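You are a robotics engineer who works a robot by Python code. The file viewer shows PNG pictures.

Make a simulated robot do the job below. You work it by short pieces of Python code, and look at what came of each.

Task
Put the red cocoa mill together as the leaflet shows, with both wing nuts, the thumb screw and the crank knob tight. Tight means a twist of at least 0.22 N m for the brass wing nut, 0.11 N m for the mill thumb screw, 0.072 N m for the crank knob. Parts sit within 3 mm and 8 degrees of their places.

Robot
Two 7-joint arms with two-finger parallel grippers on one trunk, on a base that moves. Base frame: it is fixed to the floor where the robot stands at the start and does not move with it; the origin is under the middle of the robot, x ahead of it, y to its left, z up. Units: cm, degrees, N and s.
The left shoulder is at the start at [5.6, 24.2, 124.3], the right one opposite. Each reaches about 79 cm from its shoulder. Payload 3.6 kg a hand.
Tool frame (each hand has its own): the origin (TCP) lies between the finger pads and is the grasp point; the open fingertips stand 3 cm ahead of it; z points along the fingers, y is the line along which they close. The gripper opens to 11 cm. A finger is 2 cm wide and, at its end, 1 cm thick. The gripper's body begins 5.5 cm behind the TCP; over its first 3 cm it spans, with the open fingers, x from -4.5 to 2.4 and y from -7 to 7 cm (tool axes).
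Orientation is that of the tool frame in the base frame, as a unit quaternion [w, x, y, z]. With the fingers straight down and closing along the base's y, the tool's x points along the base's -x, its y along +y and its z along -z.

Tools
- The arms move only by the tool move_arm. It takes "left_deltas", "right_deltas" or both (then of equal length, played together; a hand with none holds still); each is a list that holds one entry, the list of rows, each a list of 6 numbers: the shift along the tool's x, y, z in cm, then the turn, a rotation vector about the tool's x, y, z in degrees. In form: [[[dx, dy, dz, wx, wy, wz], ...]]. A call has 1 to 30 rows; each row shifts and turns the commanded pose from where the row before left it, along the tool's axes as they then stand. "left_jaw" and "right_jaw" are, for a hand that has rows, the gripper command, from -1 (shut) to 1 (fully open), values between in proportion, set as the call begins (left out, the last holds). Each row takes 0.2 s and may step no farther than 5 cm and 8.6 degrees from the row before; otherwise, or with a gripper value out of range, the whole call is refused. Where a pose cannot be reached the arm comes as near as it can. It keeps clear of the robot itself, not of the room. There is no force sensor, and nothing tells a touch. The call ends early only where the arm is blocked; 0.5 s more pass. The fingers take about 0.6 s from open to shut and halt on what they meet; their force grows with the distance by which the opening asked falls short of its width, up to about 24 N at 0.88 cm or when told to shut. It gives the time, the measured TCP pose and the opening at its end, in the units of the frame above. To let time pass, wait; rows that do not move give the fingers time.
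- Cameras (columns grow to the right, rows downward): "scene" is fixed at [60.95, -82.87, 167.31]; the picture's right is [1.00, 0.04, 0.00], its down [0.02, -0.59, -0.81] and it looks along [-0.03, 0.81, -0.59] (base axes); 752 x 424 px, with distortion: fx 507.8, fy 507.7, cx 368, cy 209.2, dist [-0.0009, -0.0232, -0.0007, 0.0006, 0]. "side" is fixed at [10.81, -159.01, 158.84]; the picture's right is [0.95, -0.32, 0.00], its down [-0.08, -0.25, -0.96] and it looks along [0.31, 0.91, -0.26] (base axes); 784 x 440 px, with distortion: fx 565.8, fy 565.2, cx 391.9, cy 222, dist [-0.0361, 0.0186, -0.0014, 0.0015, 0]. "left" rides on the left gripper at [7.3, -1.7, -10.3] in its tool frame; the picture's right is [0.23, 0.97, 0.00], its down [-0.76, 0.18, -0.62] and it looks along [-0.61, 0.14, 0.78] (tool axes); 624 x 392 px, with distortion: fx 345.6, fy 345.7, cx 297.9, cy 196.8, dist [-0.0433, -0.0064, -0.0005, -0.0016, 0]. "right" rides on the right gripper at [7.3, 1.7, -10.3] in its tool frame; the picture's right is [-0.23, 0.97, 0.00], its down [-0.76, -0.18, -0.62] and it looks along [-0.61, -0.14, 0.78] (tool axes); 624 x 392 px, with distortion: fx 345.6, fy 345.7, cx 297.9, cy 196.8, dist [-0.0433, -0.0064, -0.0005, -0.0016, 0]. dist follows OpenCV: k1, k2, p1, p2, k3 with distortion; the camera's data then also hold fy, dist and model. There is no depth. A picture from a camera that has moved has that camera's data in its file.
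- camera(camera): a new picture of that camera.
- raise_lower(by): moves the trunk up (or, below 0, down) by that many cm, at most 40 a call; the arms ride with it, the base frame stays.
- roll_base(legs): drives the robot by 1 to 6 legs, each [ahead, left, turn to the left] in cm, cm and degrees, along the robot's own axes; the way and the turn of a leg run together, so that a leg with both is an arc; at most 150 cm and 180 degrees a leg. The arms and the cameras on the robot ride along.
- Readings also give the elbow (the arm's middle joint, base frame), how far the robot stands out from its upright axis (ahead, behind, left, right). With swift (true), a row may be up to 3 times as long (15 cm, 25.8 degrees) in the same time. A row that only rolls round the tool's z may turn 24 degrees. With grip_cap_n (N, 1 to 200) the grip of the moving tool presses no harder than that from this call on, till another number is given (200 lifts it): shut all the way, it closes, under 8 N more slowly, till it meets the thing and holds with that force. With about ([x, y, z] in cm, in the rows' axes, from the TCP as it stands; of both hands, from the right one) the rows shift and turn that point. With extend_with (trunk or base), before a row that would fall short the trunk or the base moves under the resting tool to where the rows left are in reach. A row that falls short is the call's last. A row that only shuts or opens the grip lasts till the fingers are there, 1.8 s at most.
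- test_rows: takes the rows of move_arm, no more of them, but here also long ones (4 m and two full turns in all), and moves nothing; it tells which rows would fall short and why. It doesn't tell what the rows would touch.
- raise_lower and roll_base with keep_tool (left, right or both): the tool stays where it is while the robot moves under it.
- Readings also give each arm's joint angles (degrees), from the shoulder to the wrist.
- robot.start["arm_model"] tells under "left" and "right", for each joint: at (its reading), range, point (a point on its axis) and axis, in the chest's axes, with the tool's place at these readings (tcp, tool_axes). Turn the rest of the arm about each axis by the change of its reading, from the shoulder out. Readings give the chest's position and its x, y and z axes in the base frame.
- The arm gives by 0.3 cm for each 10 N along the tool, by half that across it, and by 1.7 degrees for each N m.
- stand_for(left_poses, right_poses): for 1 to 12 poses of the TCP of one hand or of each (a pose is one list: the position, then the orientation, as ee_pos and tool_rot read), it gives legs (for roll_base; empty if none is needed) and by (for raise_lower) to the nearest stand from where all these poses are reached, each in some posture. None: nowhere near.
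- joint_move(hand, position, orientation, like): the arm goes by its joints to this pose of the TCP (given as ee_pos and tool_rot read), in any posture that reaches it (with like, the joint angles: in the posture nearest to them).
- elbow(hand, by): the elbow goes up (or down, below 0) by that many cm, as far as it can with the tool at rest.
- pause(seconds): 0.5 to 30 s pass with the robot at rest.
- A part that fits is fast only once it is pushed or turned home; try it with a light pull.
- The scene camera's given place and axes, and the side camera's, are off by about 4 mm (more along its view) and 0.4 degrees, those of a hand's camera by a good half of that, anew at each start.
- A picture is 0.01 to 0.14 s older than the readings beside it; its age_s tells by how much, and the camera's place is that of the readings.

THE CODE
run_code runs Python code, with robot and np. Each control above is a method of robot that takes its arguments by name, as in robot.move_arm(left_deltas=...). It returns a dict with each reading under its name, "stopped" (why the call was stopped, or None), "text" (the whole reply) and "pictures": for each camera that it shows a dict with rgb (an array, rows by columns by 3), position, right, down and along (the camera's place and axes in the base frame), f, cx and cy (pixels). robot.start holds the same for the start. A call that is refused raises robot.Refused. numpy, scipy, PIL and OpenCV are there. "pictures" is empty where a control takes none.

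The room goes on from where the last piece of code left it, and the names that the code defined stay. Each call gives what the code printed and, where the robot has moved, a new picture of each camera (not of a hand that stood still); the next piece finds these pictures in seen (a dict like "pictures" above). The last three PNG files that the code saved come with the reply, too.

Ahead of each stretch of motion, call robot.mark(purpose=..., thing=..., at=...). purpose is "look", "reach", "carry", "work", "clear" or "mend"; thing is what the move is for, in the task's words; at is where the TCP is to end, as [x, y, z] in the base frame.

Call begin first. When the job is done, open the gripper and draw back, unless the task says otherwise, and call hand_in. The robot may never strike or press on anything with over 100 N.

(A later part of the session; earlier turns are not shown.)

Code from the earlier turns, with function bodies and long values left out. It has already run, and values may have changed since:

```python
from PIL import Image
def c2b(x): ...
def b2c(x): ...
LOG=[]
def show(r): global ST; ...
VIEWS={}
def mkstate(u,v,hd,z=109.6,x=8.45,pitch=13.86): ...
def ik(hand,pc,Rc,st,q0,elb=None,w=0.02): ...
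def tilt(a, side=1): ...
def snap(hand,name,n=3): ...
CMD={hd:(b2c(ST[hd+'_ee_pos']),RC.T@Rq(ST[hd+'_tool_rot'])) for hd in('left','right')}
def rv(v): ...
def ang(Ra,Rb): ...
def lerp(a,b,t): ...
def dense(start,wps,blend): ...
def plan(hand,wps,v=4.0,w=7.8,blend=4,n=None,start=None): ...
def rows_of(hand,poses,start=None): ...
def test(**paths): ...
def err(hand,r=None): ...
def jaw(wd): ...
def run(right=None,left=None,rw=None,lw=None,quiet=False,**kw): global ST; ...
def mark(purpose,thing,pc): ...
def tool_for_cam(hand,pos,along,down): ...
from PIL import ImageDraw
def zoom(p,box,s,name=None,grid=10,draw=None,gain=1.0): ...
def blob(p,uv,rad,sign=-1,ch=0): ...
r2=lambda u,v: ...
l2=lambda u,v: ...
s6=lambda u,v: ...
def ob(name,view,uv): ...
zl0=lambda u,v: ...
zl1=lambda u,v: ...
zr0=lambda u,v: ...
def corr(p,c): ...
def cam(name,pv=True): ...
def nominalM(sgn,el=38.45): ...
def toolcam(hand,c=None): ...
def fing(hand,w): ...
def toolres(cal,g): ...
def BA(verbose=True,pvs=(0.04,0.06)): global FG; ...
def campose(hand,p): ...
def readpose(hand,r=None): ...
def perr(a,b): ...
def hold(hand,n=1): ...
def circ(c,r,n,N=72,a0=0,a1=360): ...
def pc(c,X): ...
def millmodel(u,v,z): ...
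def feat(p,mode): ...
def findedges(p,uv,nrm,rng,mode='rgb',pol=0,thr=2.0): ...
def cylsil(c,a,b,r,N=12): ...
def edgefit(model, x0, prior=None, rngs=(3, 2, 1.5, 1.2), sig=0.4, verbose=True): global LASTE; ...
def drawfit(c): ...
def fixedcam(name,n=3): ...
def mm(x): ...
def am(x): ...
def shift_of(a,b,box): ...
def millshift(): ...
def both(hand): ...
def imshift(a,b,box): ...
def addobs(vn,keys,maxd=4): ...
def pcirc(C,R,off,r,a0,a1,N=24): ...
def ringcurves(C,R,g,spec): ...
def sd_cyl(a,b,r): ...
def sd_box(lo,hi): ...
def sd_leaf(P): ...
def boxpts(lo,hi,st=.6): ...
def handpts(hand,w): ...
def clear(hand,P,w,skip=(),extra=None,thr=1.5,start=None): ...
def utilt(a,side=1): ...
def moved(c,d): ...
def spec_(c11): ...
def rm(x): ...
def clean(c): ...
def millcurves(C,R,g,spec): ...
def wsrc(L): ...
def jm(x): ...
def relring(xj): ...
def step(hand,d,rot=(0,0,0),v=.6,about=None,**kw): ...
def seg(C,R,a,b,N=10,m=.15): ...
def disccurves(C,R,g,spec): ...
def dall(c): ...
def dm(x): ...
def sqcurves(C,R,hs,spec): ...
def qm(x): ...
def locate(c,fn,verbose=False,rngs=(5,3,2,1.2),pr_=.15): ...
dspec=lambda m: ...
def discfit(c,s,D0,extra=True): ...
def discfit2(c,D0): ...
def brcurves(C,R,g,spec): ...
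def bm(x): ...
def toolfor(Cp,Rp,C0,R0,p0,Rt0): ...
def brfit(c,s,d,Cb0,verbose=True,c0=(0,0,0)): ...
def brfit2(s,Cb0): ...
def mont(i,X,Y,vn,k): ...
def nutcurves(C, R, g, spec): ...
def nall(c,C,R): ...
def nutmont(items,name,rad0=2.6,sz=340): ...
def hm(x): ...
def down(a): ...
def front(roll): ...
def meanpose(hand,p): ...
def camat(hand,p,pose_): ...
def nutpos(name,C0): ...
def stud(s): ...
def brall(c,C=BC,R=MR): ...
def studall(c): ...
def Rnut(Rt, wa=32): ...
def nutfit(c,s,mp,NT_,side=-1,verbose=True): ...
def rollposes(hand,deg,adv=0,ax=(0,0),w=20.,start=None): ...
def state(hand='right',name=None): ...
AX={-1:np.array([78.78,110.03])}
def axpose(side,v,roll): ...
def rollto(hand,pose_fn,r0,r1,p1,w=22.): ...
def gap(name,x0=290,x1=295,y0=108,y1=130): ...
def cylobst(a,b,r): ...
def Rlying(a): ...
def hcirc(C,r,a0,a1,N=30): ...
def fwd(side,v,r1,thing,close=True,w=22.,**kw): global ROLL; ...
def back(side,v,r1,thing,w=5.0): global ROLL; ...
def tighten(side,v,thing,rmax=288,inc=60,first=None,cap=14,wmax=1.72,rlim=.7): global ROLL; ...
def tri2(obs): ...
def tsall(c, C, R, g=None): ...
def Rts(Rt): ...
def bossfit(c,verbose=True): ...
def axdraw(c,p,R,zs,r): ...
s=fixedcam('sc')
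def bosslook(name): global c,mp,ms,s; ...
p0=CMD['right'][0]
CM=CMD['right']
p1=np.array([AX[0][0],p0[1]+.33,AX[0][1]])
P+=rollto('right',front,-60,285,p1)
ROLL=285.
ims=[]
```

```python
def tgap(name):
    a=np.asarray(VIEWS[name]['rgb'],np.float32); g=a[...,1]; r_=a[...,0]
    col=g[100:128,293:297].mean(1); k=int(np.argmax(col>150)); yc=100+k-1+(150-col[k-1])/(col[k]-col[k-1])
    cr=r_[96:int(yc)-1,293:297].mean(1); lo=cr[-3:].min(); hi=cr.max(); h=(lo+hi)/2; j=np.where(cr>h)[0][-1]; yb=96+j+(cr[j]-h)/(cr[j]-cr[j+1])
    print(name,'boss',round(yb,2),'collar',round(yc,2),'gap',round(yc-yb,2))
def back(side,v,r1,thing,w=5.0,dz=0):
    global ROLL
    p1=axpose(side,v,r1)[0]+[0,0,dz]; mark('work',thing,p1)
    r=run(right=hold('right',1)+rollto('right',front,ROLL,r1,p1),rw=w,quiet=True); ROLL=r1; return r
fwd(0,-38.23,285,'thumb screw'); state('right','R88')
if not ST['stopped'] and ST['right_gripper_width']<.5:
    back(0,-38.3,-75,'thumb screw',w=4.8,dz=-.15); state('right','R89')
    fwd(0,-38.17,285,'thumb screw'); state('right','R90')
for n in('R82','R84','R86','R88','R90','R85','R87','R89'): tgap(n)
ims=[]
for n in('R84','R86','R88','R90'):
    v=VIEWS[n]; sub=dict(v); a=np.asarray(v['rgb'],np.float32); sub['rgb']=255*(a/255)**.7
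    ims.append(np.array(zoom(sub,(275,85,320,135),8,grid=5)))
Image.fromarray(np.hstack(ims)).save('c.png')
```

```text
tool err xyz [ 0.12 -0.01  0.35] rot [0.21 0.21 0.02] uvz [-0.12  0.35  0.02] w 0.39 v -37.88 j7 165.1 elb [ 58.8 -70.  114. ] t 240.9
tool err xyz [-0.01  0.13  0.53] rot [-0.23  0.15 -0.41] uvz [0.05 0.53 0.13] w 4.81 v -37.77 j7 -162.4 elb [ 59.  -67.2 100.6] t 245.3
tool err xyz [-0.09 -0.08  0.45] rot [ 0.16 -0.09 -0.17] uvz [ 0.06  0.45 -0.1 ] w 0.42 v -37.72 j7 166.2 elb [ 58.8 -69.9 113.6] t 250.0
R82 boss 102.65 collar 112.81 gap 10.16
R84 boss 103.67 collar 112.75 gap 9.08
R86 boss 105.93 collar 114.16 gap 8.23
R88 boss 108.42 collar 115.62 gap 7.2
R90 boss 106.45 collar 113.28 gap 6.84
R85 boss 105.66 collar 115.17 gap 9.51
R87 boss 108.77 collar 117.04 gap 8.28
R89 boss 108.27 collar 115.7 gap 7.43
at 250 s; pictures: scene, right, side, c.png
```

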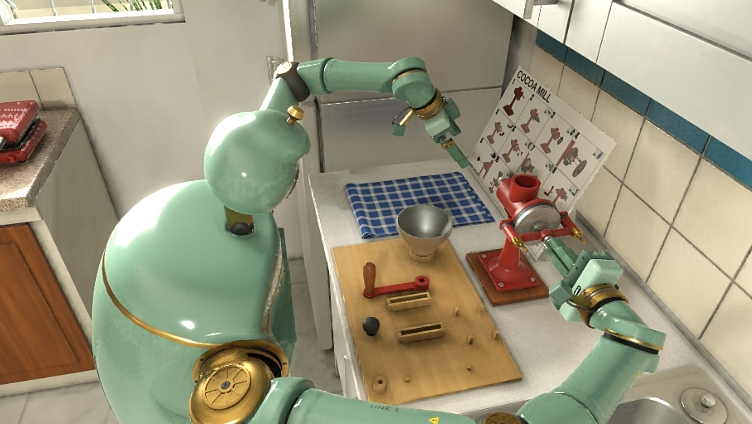

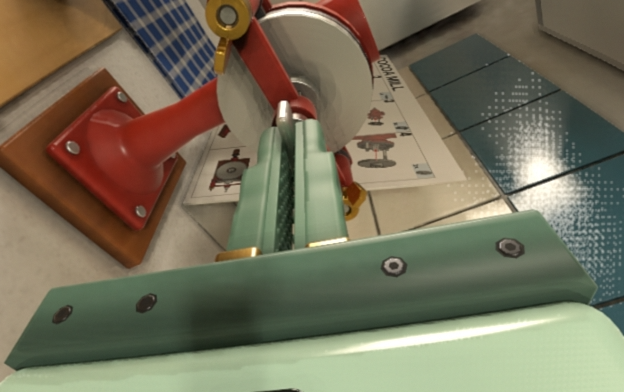

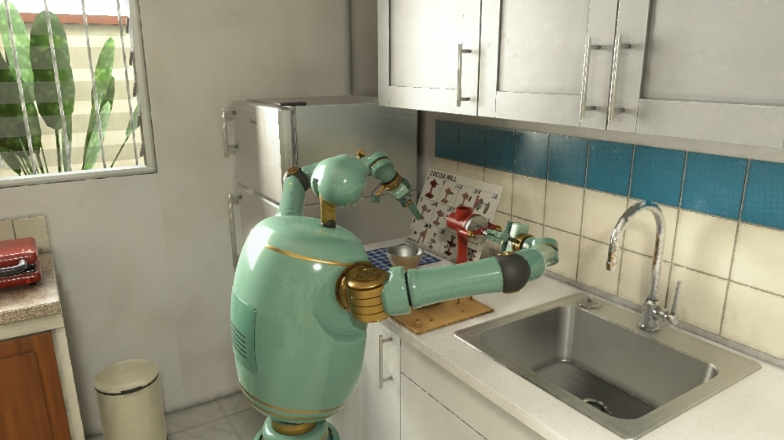

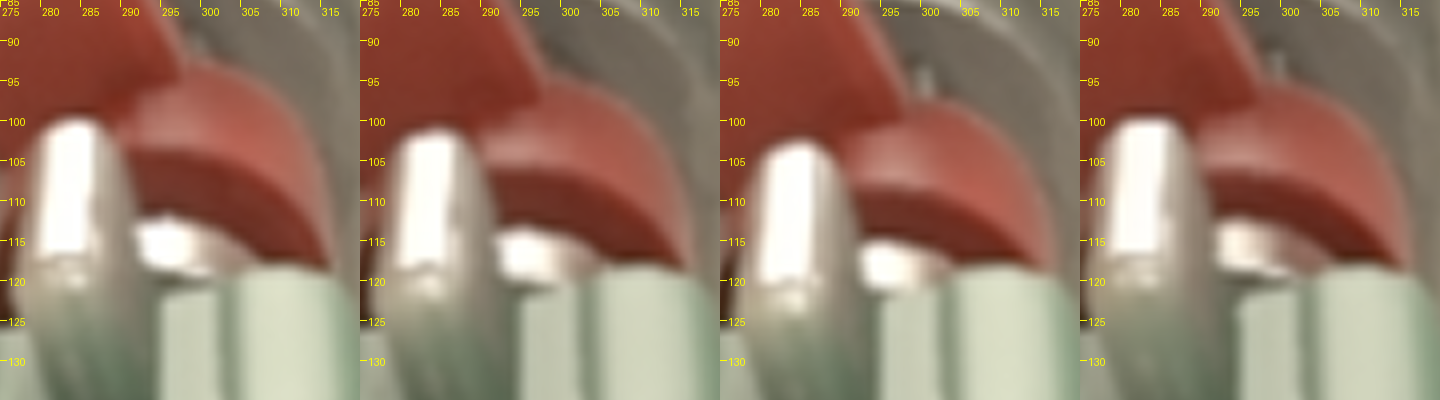

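```python
for r_,cm in LOG[-48:]:
    e=b2c(r_['right_ee_pos'])-cm['right'][0]
    print(r_['clock'],'Rerr',e.round(2),'L',b2c(r_['left_ee_pos']).round(2),'base',r_['robot x, y, heading'],'chest',r_['chest position'],'w',r_['right_gripper_width'],r_['stopped'])
```

```text
104.6 Rerr [ 0.03 -0.47 -0.01] L [ 79.63   0.95 111.57] base [27.9, -25.27, 13.3] chest [36.41, -23.08, 109.53] w 1.59 None
106.1 Rerr [ 0.03  0.19 -0.03] L [ 79.59   1.12 111.47] base [27.9, -25.26, 13.4] chest [36.22, -23.0, 109.69] w 1.59 None
110.6 Rerr [ 0.06 -0.08 -0.12] L [ 79.56   0.94 111.72] base [27.9, -25.27, 13.3] chest [36.19, -23.23, 109.89] w 4.99 None
115.3 Rerr [-0.01 -0.11 -0.09] L [ 79.57   0.9  111.71] base [27.9, -25.27, 13.3] chest [36.38, -23.12, 109.66] w 1.59 None
120.1 Rerr [ 0.11 -0.05 -0.02] L [ 79.56   0.93 111.72] base [27.9, -25.27, 13.3] chest [36.35, -23.1, 109.67] w 4.98 None
124.9 Rerr [ 0.04  0.06 -0.08] L [ 79.56   0.96 111.71] base [27.9, -25.27, 13.4] chest [36.11, -23.11, 109.86] w 1.58 None
129.6 Rerr [ 0.01  0.02 -0.04] L [ 79.55   0.94 111.72] base [27.9, -25.27, 13.3] chest [36.26, -23.11, 109.71] w 5.03 None
133.6 Rerr [ 0.03  0.16 -0.05] L [ 79.56   0.97 111.71] base [27.9, -25.27, 13.4] chest [36.21, -23.1, 109.72] w 1.59 None
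134.9 Rerr [ 0.03  0.17 -0.08] L [ 79.59   0.96 111.7 ] base [27.9, -25.27, 13.4] chest [36.28, -23.12, 109.62] w 1.59 None
136.2 Rerr [ 0.01  0.18 -0.1 ] L [ 79.46   1.06 111.61] base [27.9, -25.27, 13.4] chest [36.25, -23.1, 109.62] w 1.59 None
137.6 Rerr [-0.    0.2  -0.09] L [ 79.45   1.01 111.63] base [27.9, -25.27, 13.3] chest [36.26, -23.04, 109.63] w 1.59 None
139.1 Rerr [ 0.    0.21 -0.07] L [ 79.45   1.01 111.6 ] base [27.9, -25.27, 13.3] chest [36.14, -23.05, 109.91] w 1.59 None
143.7 Rerr [ 0.04  0.17 -0.02] L [ 79.62   1.02 111.73] base [27.9, -25.27, 13.3] chest [36.25, -23.06, 109.68] w 5.02 None
147.2 Rerr [0.05 0.14 0.03] L [ 79.64   1.   111.72] base [27.9, -25.27, 13.3] chest [36.42, -23.19, 109.6] w 1.77 None
152.1 Rerr [-0.06  0.39 -0.08] L [ 79.6    1.03 111.75] base [27.9, -25.27, 13.4] chest [36.37, -23.18, 109.65] w 3.29 None
153.4 Rerr [-0.03  0.17 -0.01] L [ 79.62   1.04 111.73] base [27.9, -25.27, 13.3] chest [36.38, -23.17, 109.65] w 3.29 None
154.7 Rerr [0.03 0.02 0.14] L [ 79.61   1.03 111.73] base [27.9, -25.27, 13.3] chest [36.38, -23.18, 109.65] w 1.6 None
160.2 Rerr [-0.05  0.05 -0.14] L [ 79.63   1.01 111.72] base [27.9, -25.27, 13.3] chest [36.4, -23.19, 109.65] w 1.58 None
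161.6 Rerr [-0.02 -0.26  0.02] L [ 79.58   0.81 111.67] base [27.9, -25.28, 13.3] chest [36.14, -23.3, 109.61] w 1.58 None
165.6 Rerr [-0.01 -0.38 -0.17] L [ 79.59   0.79 111.68] base [27.9, -25.27, 13.3] chest [36.29, -23.27, 109.82] w 1.58 None
166.6 Rerr [-0.    0.31 -0.18] L [ 79.54   0.92 111.67] base [27.9, -25.26, 13.4] chest [36.23, -23.18, 109.79] w 1.58 None
170.9 Rerr [0.01 0.25 0.19] L [ 79.51   0.88 111.69] base [27.9, -25.27, 13.3] chest [36.2, -23.2, 109.8] w 4.99 None
175.2 Rerr [-0.05  0.19 -0.01] L [ 79.53   0.9  111.67] base [27.9, -25.27, 13.4] chest [36.23, -23.07, 109.53] w 1.58 None
179.5 Rerr [-0.05  0.19  0.02] L [ 79.52   0.88 111.69] base [27.9, -25.27, 13.3] chest [36.22, -23.08, 109.54] w 5.0 None
183.9 Rerr [0.04 0.3  0.  ] L [ 79.59   1.01 111.59] base [27.9, -25.27, 13.4] chest [36.25, -23.03, 109.76] w 1.56 None
188.2 Rerr [-0.04  0.23  0.04] L [ 79.5    0.91 111.69] base [27.9, -25.27, 13.3] chest [36.16, -23.14, 109.88] w 4.97 None
192.3 Rerr [ 0.07  0.14 -0.04] L [ 79.71   1.01 111.63] base [27.9, -25.27, 13.3] chest [36.24, -23.09, 109.83] w 1.62 None
193.6 Rerr [ 0.04  0.15 -0.04] L [ 79.72   1.01 111.63] base [27.9, -25.27, 13.3] chest [36.25, -23.08, 109.83] w 1.62 None
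195.0 Rerr [ 0.02  0.17 -0.03] L [ 79.64   1.04 111.57] base [27.9, -25.27, 13.4] chest [36.27, -23.04, 109.82] w 1.62 None
196.3 Rerr [0.04 0.19 0.  ] L [ 79.59   1.05 111.6 ] base [27.9, -25.27, 13.4] chest [36.18, -22.96, 109.76] w 1.62 None
200.6 Rerr [-0.03  0.13  0.01] L [ 79.56   1.01 111.63] base [27.9, -25.27, 13.3] chest [36.34, -23.22, 109.66] w 5.03 None
203.0 Rerr [ 0.1   0.13 -0.01] L [ 79.61   1.04 111.61] base [27.9, -25.27, 13.4] chest [36.39, -23.19, 109.64] w 1.65 None
204.1 Rerr [-0.03  0.25  0.14] L [ 79.57   1.04 111.63] base [27.9, -25.27, 13.4] chest [36.34, -23.2, 109.66] w 2.14 None
208.1 Rerr [ 0.31  0.26 -0.12] L [ 79.56   1.   111.65] base [27.9, -25.27, 13.3] chest [36.32, -23.23, 109.7] w 3.37 None
209.5 Rerr [ 0.01  0.11 -0.04] L [ 79.55   1.   111.65] base [27.9, -25.27, 13.3] chest [36.31, -23.24, 109.7] w 3.37 None
210.2 Rerr [-0.03  0.14 -0.04] L [ 79.53   1.01 111.65] base [27.9, -25.27, 13.3] chest [36.29, -23.23, 109.7] w 0.43 None
214.5 Rerr [0.14 0.24 0.16] L [ 79.55   0.99 111.64] base [27.9, -25.27, 13.3] chest [36.37, -23.16, 109.62] w 0.43 None
215.4 Rerr [0.1  0.28 0.31] L [ 79.56   1.01 111.64] base [27.9, -25.27, 13.3] chest [36.38, -23.15, 109.62] w 0.43 None
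216.9 Rerr [0.02 0.16 0.17] L [ 79.57   1.02 111.63] base [27.9, -25.27, 13.3] chest [36.38, -23.14, 109.62] w 0.43 None
217.7 Rerr [ 0.06 -0.1   0.08] L [ 79.6    0.9  111.66] base [27.9, -25.28, 13.3] chest [36.25, -23.25, 109.61] w 0.43 None
221.7 Rerr [-0.01 -0.27 -0.11] L [ 79.55   0.87 111.7 ] base [27.9, -25.27, 13.3] chest [36.22, -23.3, 109.63] w 0.43 None
222.6 Rerr [-0.    0.43 -0.11] L [ 79.53   1.11 111.67] base [27.9, -25.26, 13.4] chest [36.18, -23.0, 109.52] w 0.43 None
227.1 Rerr [0.03 0.13 0.29] L [ 79.55   0.87 111.67] base [27.9, -25.27, 13.3] chest [36.23, -23.12, 109.66] w 4.78 None
231.6 Rerr [-0.01  0.12 -0.13] L [ 79.58   0.84 111.66] base [27.9, -25.27, 13.3] chest [36.38, -23.13, 109.51] w 0.4 None
236.1 Rerr [-0.05  0.21  0.16] L [ 79.53   0.87 111.67] base [27.9, -25.27, 13.3] chest [36.24, -23.2, 109.69] w 4.8 None
240.9 Rerr [-0.13  0.32  0.03] L [ 79.58   0.86 111.65] base [27.9, -25.27, 13.3] chest [36.27, -23.2, 109.72] w 0.39 None
245.3 Rerr [0.01 0.51 0.07] L [ 79.54   0.87 111.67] base [27.9, -25.27, 13.3] chest [36.34, -23.17, 109.58] w 4.81 None
250.0 Rerr [ 0.1   0.35 -0.08] L [ 79.63   0.96 111.68] base [27.9, -25.27, 13.3] chest [36.25, -23.09, 109.63] w 0.42 None
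at 250 s; pictures: none, as the robot has not moved
```

```python
back(0,-38.5,-75,'thumb screw',w=4.8,dz=-.1); state('right','R91'); tgap('R91')
tighten(0,-38.4,'thumb screw',rmax=285,first=180,inc=60,cap=10,wmax=.56,rlim=.75)
snap('right','R92'); tgap('R92')
zoom(VIEWS['R92'],(255,80,335,150),10,'c.png')
```

```text
tool err xyz [0.11 0.13 0.46] rot [-0.35  0.11 -0.32] uvz [-0.08  0.46  0.15] w 4.82 v -38.04 j7 -162.1 elb [ 59.  -67.1 100.4] t 254.7
R91 boss 108.95 collar 115.47 gap 6.52
STOPPED stopped in row 10 (right hand): the arm was blocked; the commanded pose is now the measured one
clock: 259.3
left_ee_pos: [76.98, 19.94, 111.48]
left_tool_rot: [0.307, -0.005, 0.949, 0.072]
left_gripper_width: 11.01
left_joint angles: [148.9, 59.1, -114.9, 104.8, -115.2, 85.3, -172.7]
left_elbow: [40.09, 28.8, 121.11]
right_ee_pos: [92.0, -16.85, 111.32]
right_tool_rot: [0.71, -0.639, -0.264, -0.132]
right_gripper_width: 1.47
right_joint angles: [89.7, 29.8, -59.2, 66.5, -47.4, 69.2, -34.9]
right_elbow: [73.66, -52.54, 104.11]
right joints allow a turn about the tool's z of: [250.0, -140.0]
trunk travel left (down, up): [-21.1, 55.2]
robot x, y, heading: [27.43, -25.34, 13.5]
stands out: [73.8, 31.9, 57.0, 45.2]
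chest position: [36.22, -23.17, 109.72]
chest axes: [[0.9442, 0.2253, -0.2401], [-0.2321, 0.9727, -0.0001], [0.2335, 0.0559, 0.9707]]
stopped in row 10 (right hand): the arm was blocked; the commanded pose is now the measured one
105 tool err xyz [ 0.6  -1.53  0.17] rot [  2.14   2.37 -47.96] uvz [0.97 0.17 1.32] w 1.47 v -38.23 j7 -34.9 elb [ 59.  -68.6 104.1] t 259.3
resistance
Traceback (most recent call last):
  File "code121", line 3, in <module>
    snap('right','R92'); tgap('R92')
                         ~~~~^^^^^^^
  File "code119", line 4, in tgap
    cr=r_[96:int(yc)-1,293:297].mean(1); lo=cr[-3:].min(); hi=cr.max(); h=(lo+hi)/2; j=np.where(cr>h)[0][-1]; yb=96+j+(cr[j]-h)/(cr[j]-cr[j+1])
                                                                                       ~~~~~~~~~~~~~~~~~^^^^
IndexError: index -1 is out of bounds for axis 0 with size 0
at 260 s; pictures: scene, right, side
```

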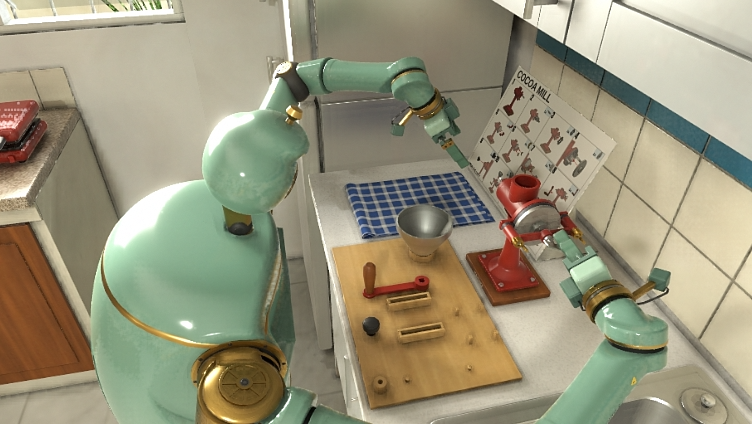

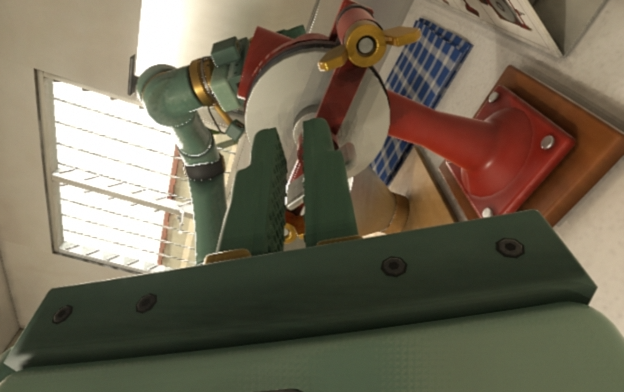

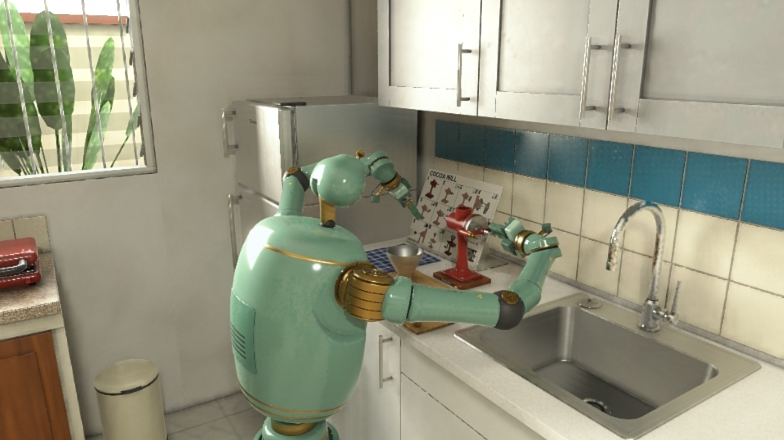

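```python
CMD['right']=readpose('right')
s2=fixedcam('sc'); d2=fixedcam('sd')
for box in [(465,250,550,305),(495,172,560,215),(495,215,530,250),(470,70,610,170)]: print(box,imshift(s,s2,box))
zoom(s2,(480,170,620,310),7,'a.png')
zoom(VIEWS['R92'],(220,0,440,250),4,'b.png',gain=1.6)
zoom(d2,(430,195,530,295),9,'c.png')
print(perr(CMD['right'],axpose(0,-38.4,57)))
```

```text
(465, 250, 550, 305) (array([-0.03,  0.  ], dtype=float32), 0.999)
(495, 172, 560, 215) (array([-0.01,  0.01], dtype=float32), 1.0)
(495, 215, 530, 250) (array([-0.  , -0.03], dtype=float32), 1.0)
(470, 70, 610, 170) (array([-0.,  0.], dtype=float32), 1.0)
[ 0.96  0.09  1.33  2.49 -0.02 -2.08]
at 260 s; pictures: a.png, b.png, c.png
```

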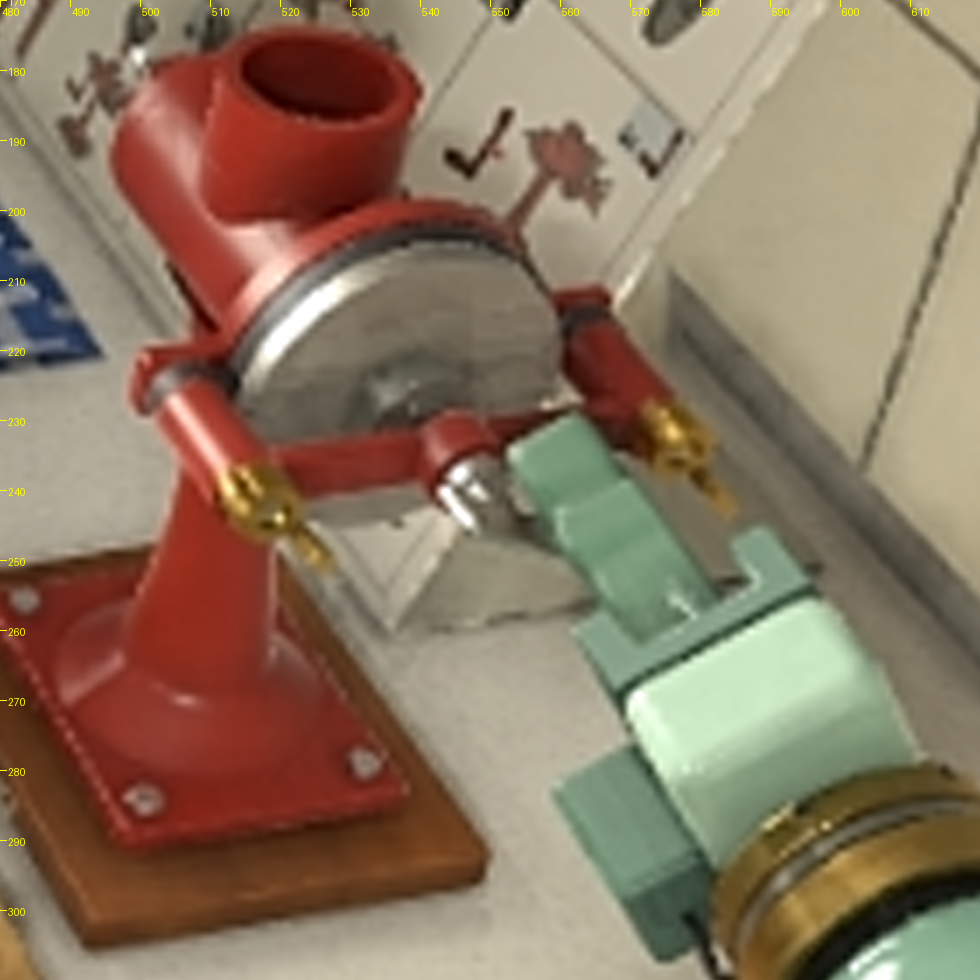

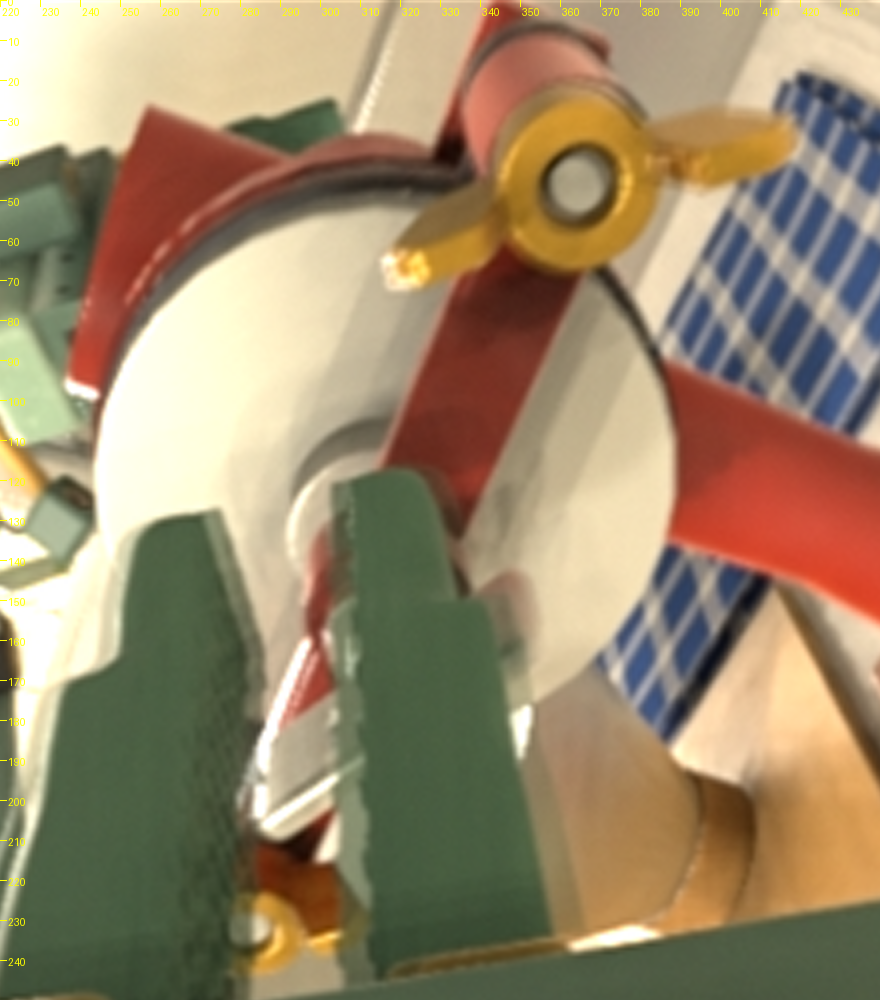

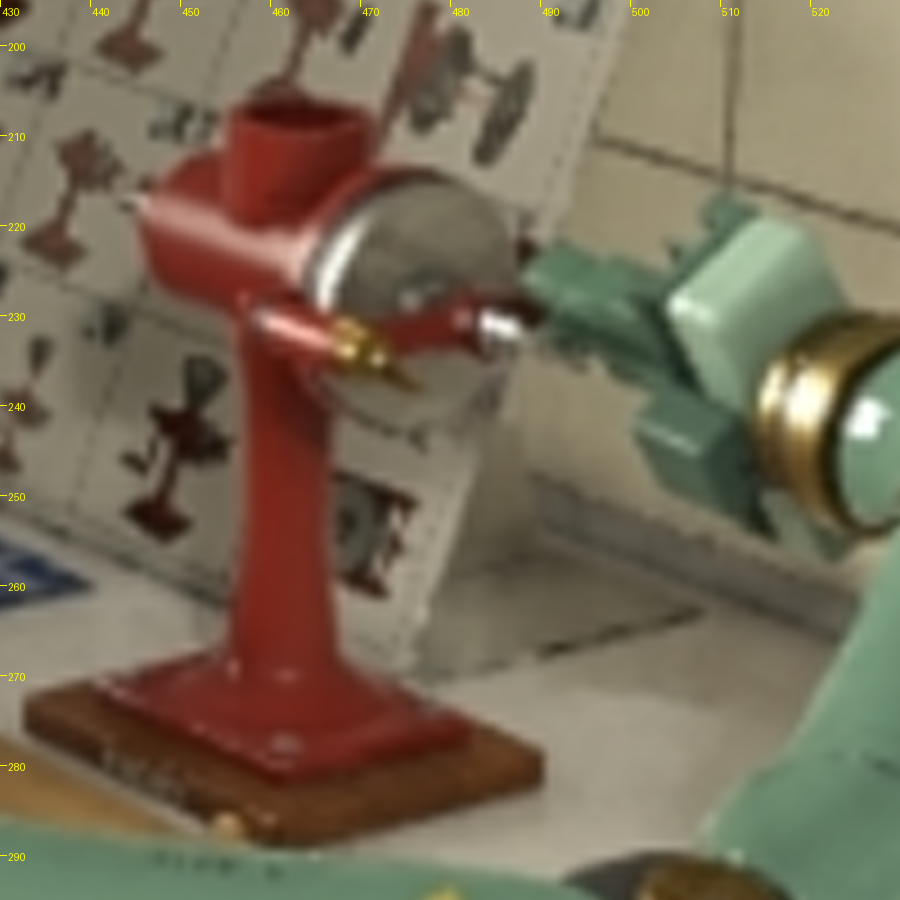

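```python
r=robot.camera(camera='right'); print(r['text']); ST=r if 'right_ee_pos' in r else ST
snap('right','R93'); s2=fixedcam('sc')
print(perr(readpose('right'),axpose(0,-38.4,57)), perr(campose('right',VIEWS['R93']),axpose(0,-38.4,57)))
zoom(VIEWS['R93'],(240,100,380,250),6,'b.png',gain=1.4)
zoom(s2,(525,215,590,270),15,'a.png')
```

```text
taken
[ 0.96  0.09  1.33  2.49 -0.02 -2.08] [ 1.04  0.2   1.35  2.13  0.2  -1.88]
at 260 s; pictures: b.png, a.png
```

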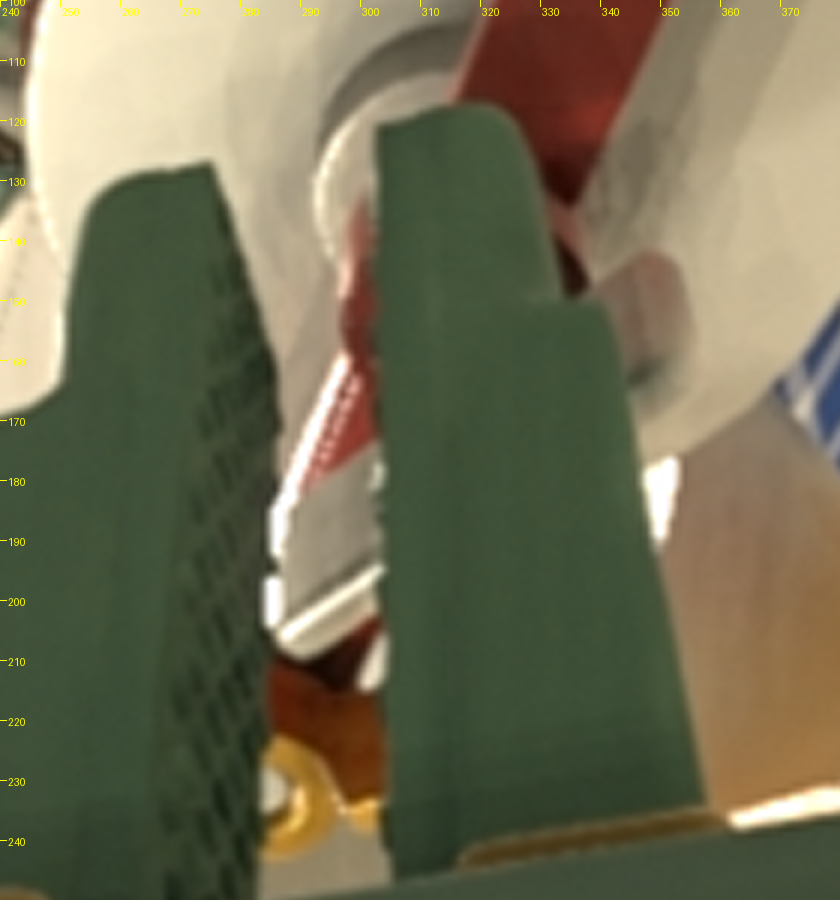

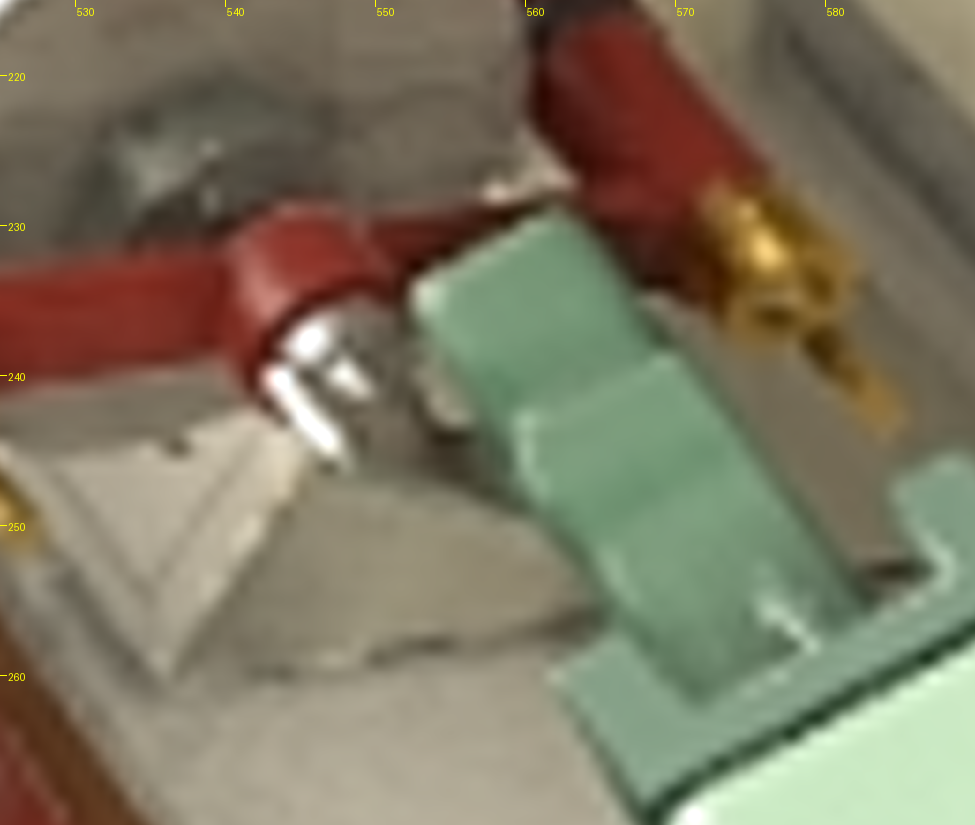

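```python
a_,b_=readpose('right'),campose('right',VIEWS['R93']); CMD['right']=a_
p0,R0=CMD['right']; p1=p0+R0@[.35,0,0]+[0,-2.4,0]
mark('mend','thumb screw',p1)
r=run(right=plan('right',[(p0+R0@[.3,0,0]+[0,-.4,0],R0),(p1,R0)],v=.9,blend=.3),quiet=True); state('right')
T1=np.array([AX[0][0],-40.3,AX[0][1]]); mark('mend','thumb screw',T1)
P=plan('right',[(T1,front(57))],v=1.2); CM=CMD['right']; CMD['right']=P[-1]; P+=rollto('right',front,57,-55,T1); CMD['right']=CM
r=run(right=P,rw=3.0,quiet=True,grip_cap_n=200); ROLL=-55.; state('right','R94')
mp=meanpose('right',VIEWS['R94']); c=camat('right',VIEWS['R94'],mp); s=fixedcam('sc'); ms=moved(s,[.02,.09,-.1])
Cts=np.array([84.36,-36.45,110.05])
zoom(c,(230,40,370,190),6,'a.png',draw=tsall(c,Cts,Rts(front(-55)))); zoom(s,(525,215,590,270),15,'b.png',draw=tsall(ms,Cts,Rts(front(-55))))
print(ST['robot x, y, heading'],ST['chest position'])
```

```text
tool err xyz [0.14 0.1  0.19] rot [-0.32 -0.39  0.19] uvz [ 0.18  0.19 -0.  ] w 0.01 v -40.54 j7 -36.8 elb [ 58.5 -69.7 104.4] t 261.6
tool err xyz [0.01 0.15 0.21] rot [ 0.6  -0.04 -0.27] uvz [0.08 0.21 0.13] w 3.02 v -40.09 j7 -144.5 elb [ 58.7 -68.4 101.2] t 264.2
[27.89, -25.2, 13.4] [36.28, -23.16, 109.74]
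at 264 s; pictures: scene, right, side, a.png, b.png
```

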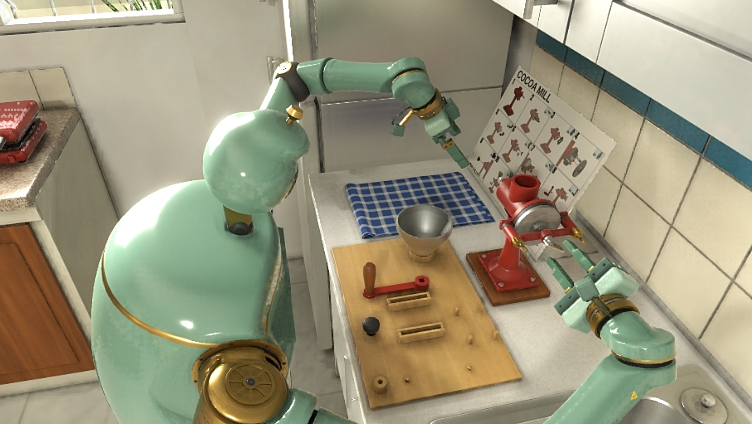

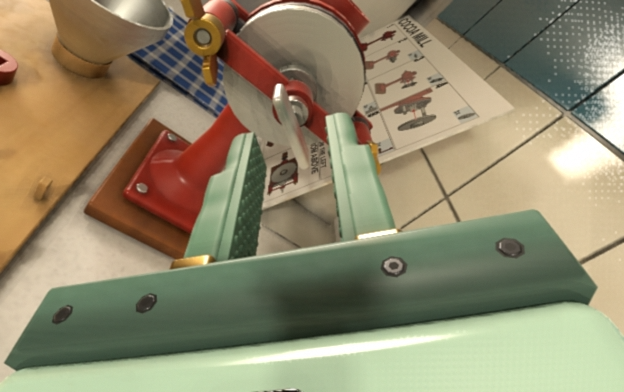

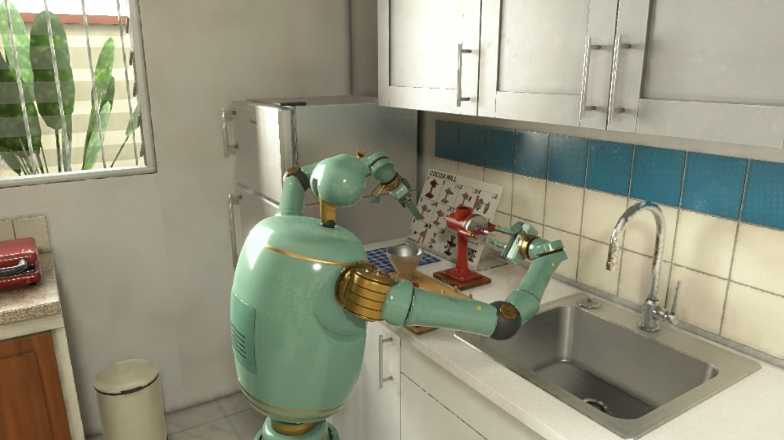

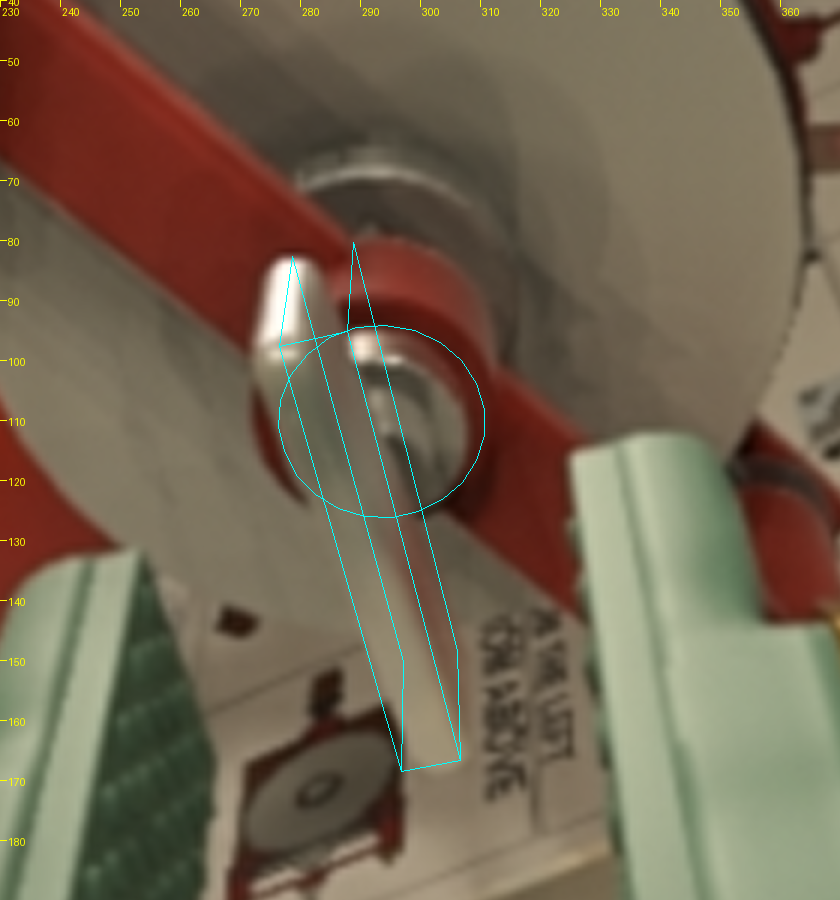

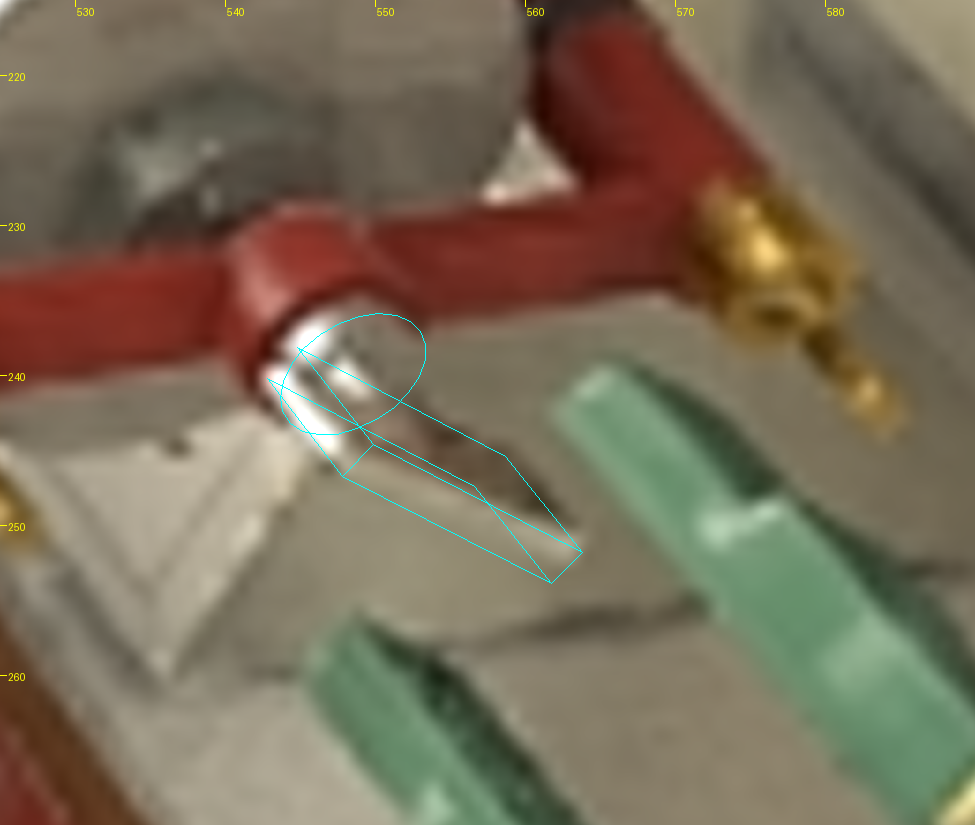

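```python
R1=front(-57.5); p1=CMD['right'][0]+R1@[0,-.22,0]; p1[1]=-38.3
mark('mend','thumb screw',p1)
r=run(right=plan('right',[(p1,R1)],v=.9),quiet=True); state('right','R95')
r=run(right=hold('right',1),rw=0,quiet=True,grip_cap_n=14); b0=state('right','R96')
r=run(right=[(p1,front(a)) for a in(-55,-52,-50)],quiet=True); ROLL=-50.; b1=state('right','R97')
print('twist',(CMD['right'][1].T@(b0-b1)[3:])[2]/1.7)
ims=[]
for n in('R95','R96','R97'): ims.append(np.array(zoom(VIEWS[n],(255,80,335,200),6,grid=10)))
Image.fromarray(np.hstack(ims)).save('c.png')
```

```text
tool err xyz [-0.14  0.13  0.19] rot [ 0.59 -0.02 -0.17] uvz [0.19 0.19 0.03] w 3.02 v -38.11 j7 -145.2 elb [ 58.9 -67.7 100.7] t 265.6
tool err xyz [-0.03  0.14  0.29] rot [ 0.31 -0.03 -0.81] uvz [0.1  0.29 0.1 ] w 0.44 v -38.01 j7 -145.7 elb [ 58.9 -67.7 100.7] t 267.1
tool err xyz [-0.06  0.15  0.3 ] rot [ 0.28  0.13 -1.03] uvz [0.14 0.3  0.08] w 0.71 v -38.0 j7 -139.3 elb [ 58.9 -67.6 101.1] t 268.0
twist 0.12894752002270943
at 268 s; pictures: scene, right, side, c.png
```

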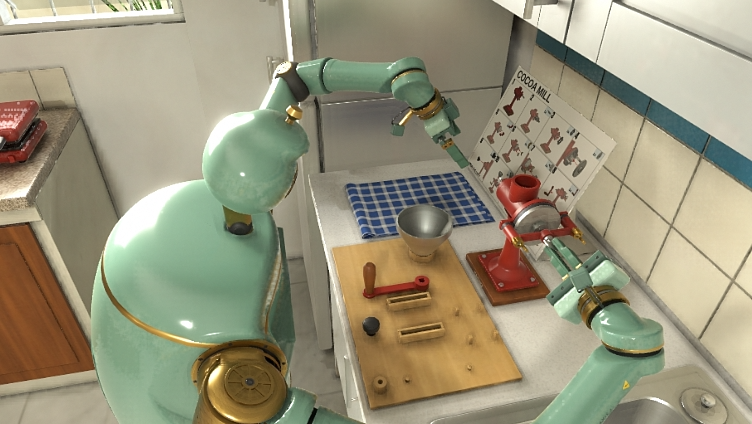

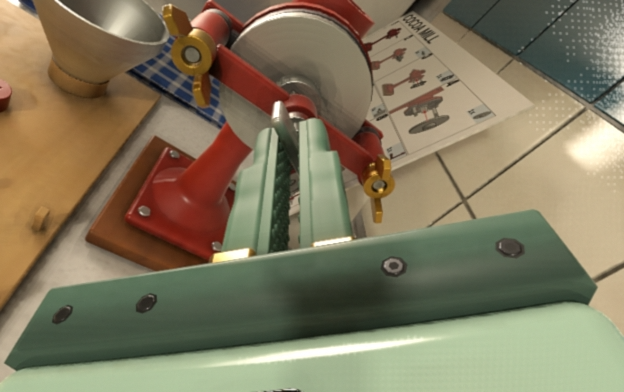

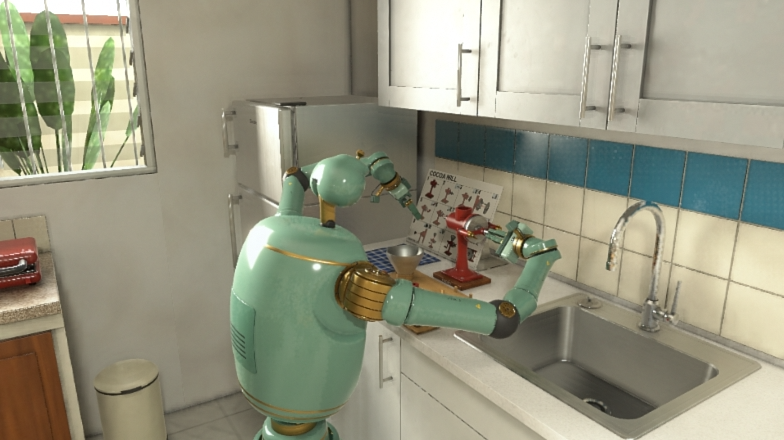

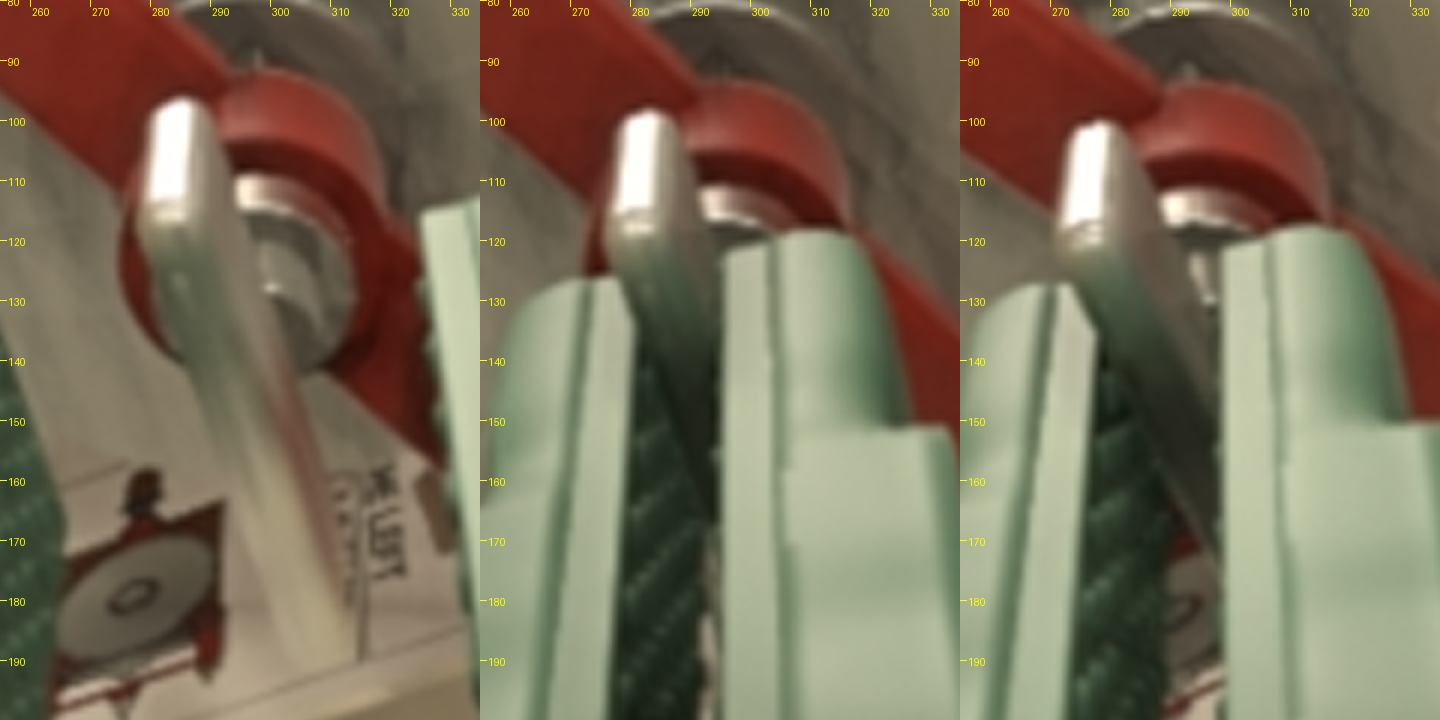

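```python
def seenin(X,n=8,mx=60,hide=True):
    L=[]
    for nm,v in VIEWS.items():
        try: c=cam(nm)
        except Exception as e: continue
        w=c2b(X)-c['position']; dep=w@c['along']
        if dep<3: continue
        uv=pc(c,np.array(X,float)[None])[0]; H,W=c['rgb'].shape[:2]
        if 0<uv[0]<W and 0<uv[1]<H and abs((w@c['right'])/dep)<1.1 and abs((w@c['down'])/dep)<.7:
            if hide and nm[0]=='R' and uv[1]>290-uv[0]*.16 and uv[0]<600: continue
            L.append((round(float(dep),1),nm,uv.round(0)))
    return sorted(L,key=lambda a:a[0])
def tiles(names,X,half,draw=None,sz=400,cols=4,name='a.png',gain=1.):
    ims=[]
    for n in names:
        c=cam(n) if isinstance(n,str) else n; uv=pc(c,np.array(X,float)[None])[0]; dep=(c2b(X)-c['position'])@c['along']; h=c['f']*half/dep
        im=zoom(c,(uv[0]-h,uv[1]-h,uv[0]+h,uv[1]+h),sz/2/h,grid=10 if h<45 else (20 if h<100 else 50),draw=draw(c) if draw else None,gain=gain).resize((sz,sz))
        if isinstance(n,str): ImageDraw.Draw(im).text((sz-30,sz-14),n,fill=(255,255,0))
        ims.append(np.array(im))
    while len(ims)%cols: ims.append(np.zeros((sz,sz,3),np.uint8))
    Image.fromarray(np.vstack([np.hstack(ims[i:i+cols]) for i in range(0,len(ims),cols)])).save(name)
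print([(a,b) for a,b,_ in seenin([63,-22.5,93])])
print([(a,b) for a,b,_ in seenin([84.3,-14.5,110.1])])
```

```text
[(13.3, 'R62'), (13.5, 'R63'), (16.4, 'R61'), (21.3, 'R11'), (21.7, 'R20'), (21.7, 'R21'), (24.7, 'R19'), (31.3, 'R50'), (34.6, 'R60'), (34.8, 'R12'), (34.8, 'R14'), (34.9, 'R13'), (34.9, 'R16'), (35.0, 'R15'), (35.0, 'R34'), (35.0, 'R35'), (35.1, 'R17'), (35.1, 'R18'), (35.2, 'R26'), (35.2, 'R33'), (35.4, 'R27'), (40.1, 'L2'), (42.5, 'R2'), (52.9, 'L1'), (60.1, 'R1'), (64.5, 'L0'), (71.6, 'R0'), (103.9, 'sc'), (173.9, 'sd')]
[(17.3, 'L3'), (20.8, 'R25'), (21.2, 'R24'), (21.4, 'R23'), (30.0, 'R60'), (31.1, 'R75'), (31.1, 'R90'), (31.3, 'R89'), (31.4, 'R88'), (31.4, 'R95'), (31.4, 'R96'), (31.4, 'R97'), (31.5, 'R87'), (31.6, 'R42'), (31.6, 'R86'), (31.6, 'R91'), (31.8, 'R82'), (31.8, 'R83'), (31.8, 'R84'), (31.8, 'R85'), (31.9, 'R41'), (32.2, 'R81'), (32.7, 'R80'), (32.8, 'R49'), (32.8, 'R53'), (32.8, 'R57'), (32.8, 'R58'), (32.9, 'R56'), (32.9, 'R59'), (32.9, 'R79'), (33.0, 'R94'), (33.1, 'R54'), (33.1, 'R55'), (33.1, 'R92'), (33.1, 'R93'), (33.2, 'R48'), (33.3, 'R47'), (33.4, 'R52'), (33.7, 'R51'), (34.1, 'R46'), (34.9, 'R40'), (35.8, 'R39'), (36.2, 'R38'), (40.8, 'L2'), (52.9, 'L1'), (64.4, 'L0'), (103.7, 'sc'), (186.9, 'sd')]
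at 268 s; pictures: none, as the robot has not moved
```

```python
tiles(['R44','R61','R11','R20','R19','R50','R60','L2'],[61,-22.5,94],9,name='a.png')
tiles(['L3','R25','R24','R23','L2','L1','sc','sd'],[84.3,-15,110.1],4,name='b.png')
print(list(VIEWS.keys())[:20])
tiles(['R3','R4','R5','R6','R7','R8','R2','L2'],[68,-33,95],9,name='c.png')
```

```text
['R0', 'L0', 'R1', 'L1', 'R2', 'L2', 'sc', 'sd', 'L3', 'R3', 'R4', 'R5', 'R6', 'R7', 'R8', 'R9', 'R10', 'R11', 'R12', 'R13']
at 268 s; pictures: a.png, b.png, c.png
```

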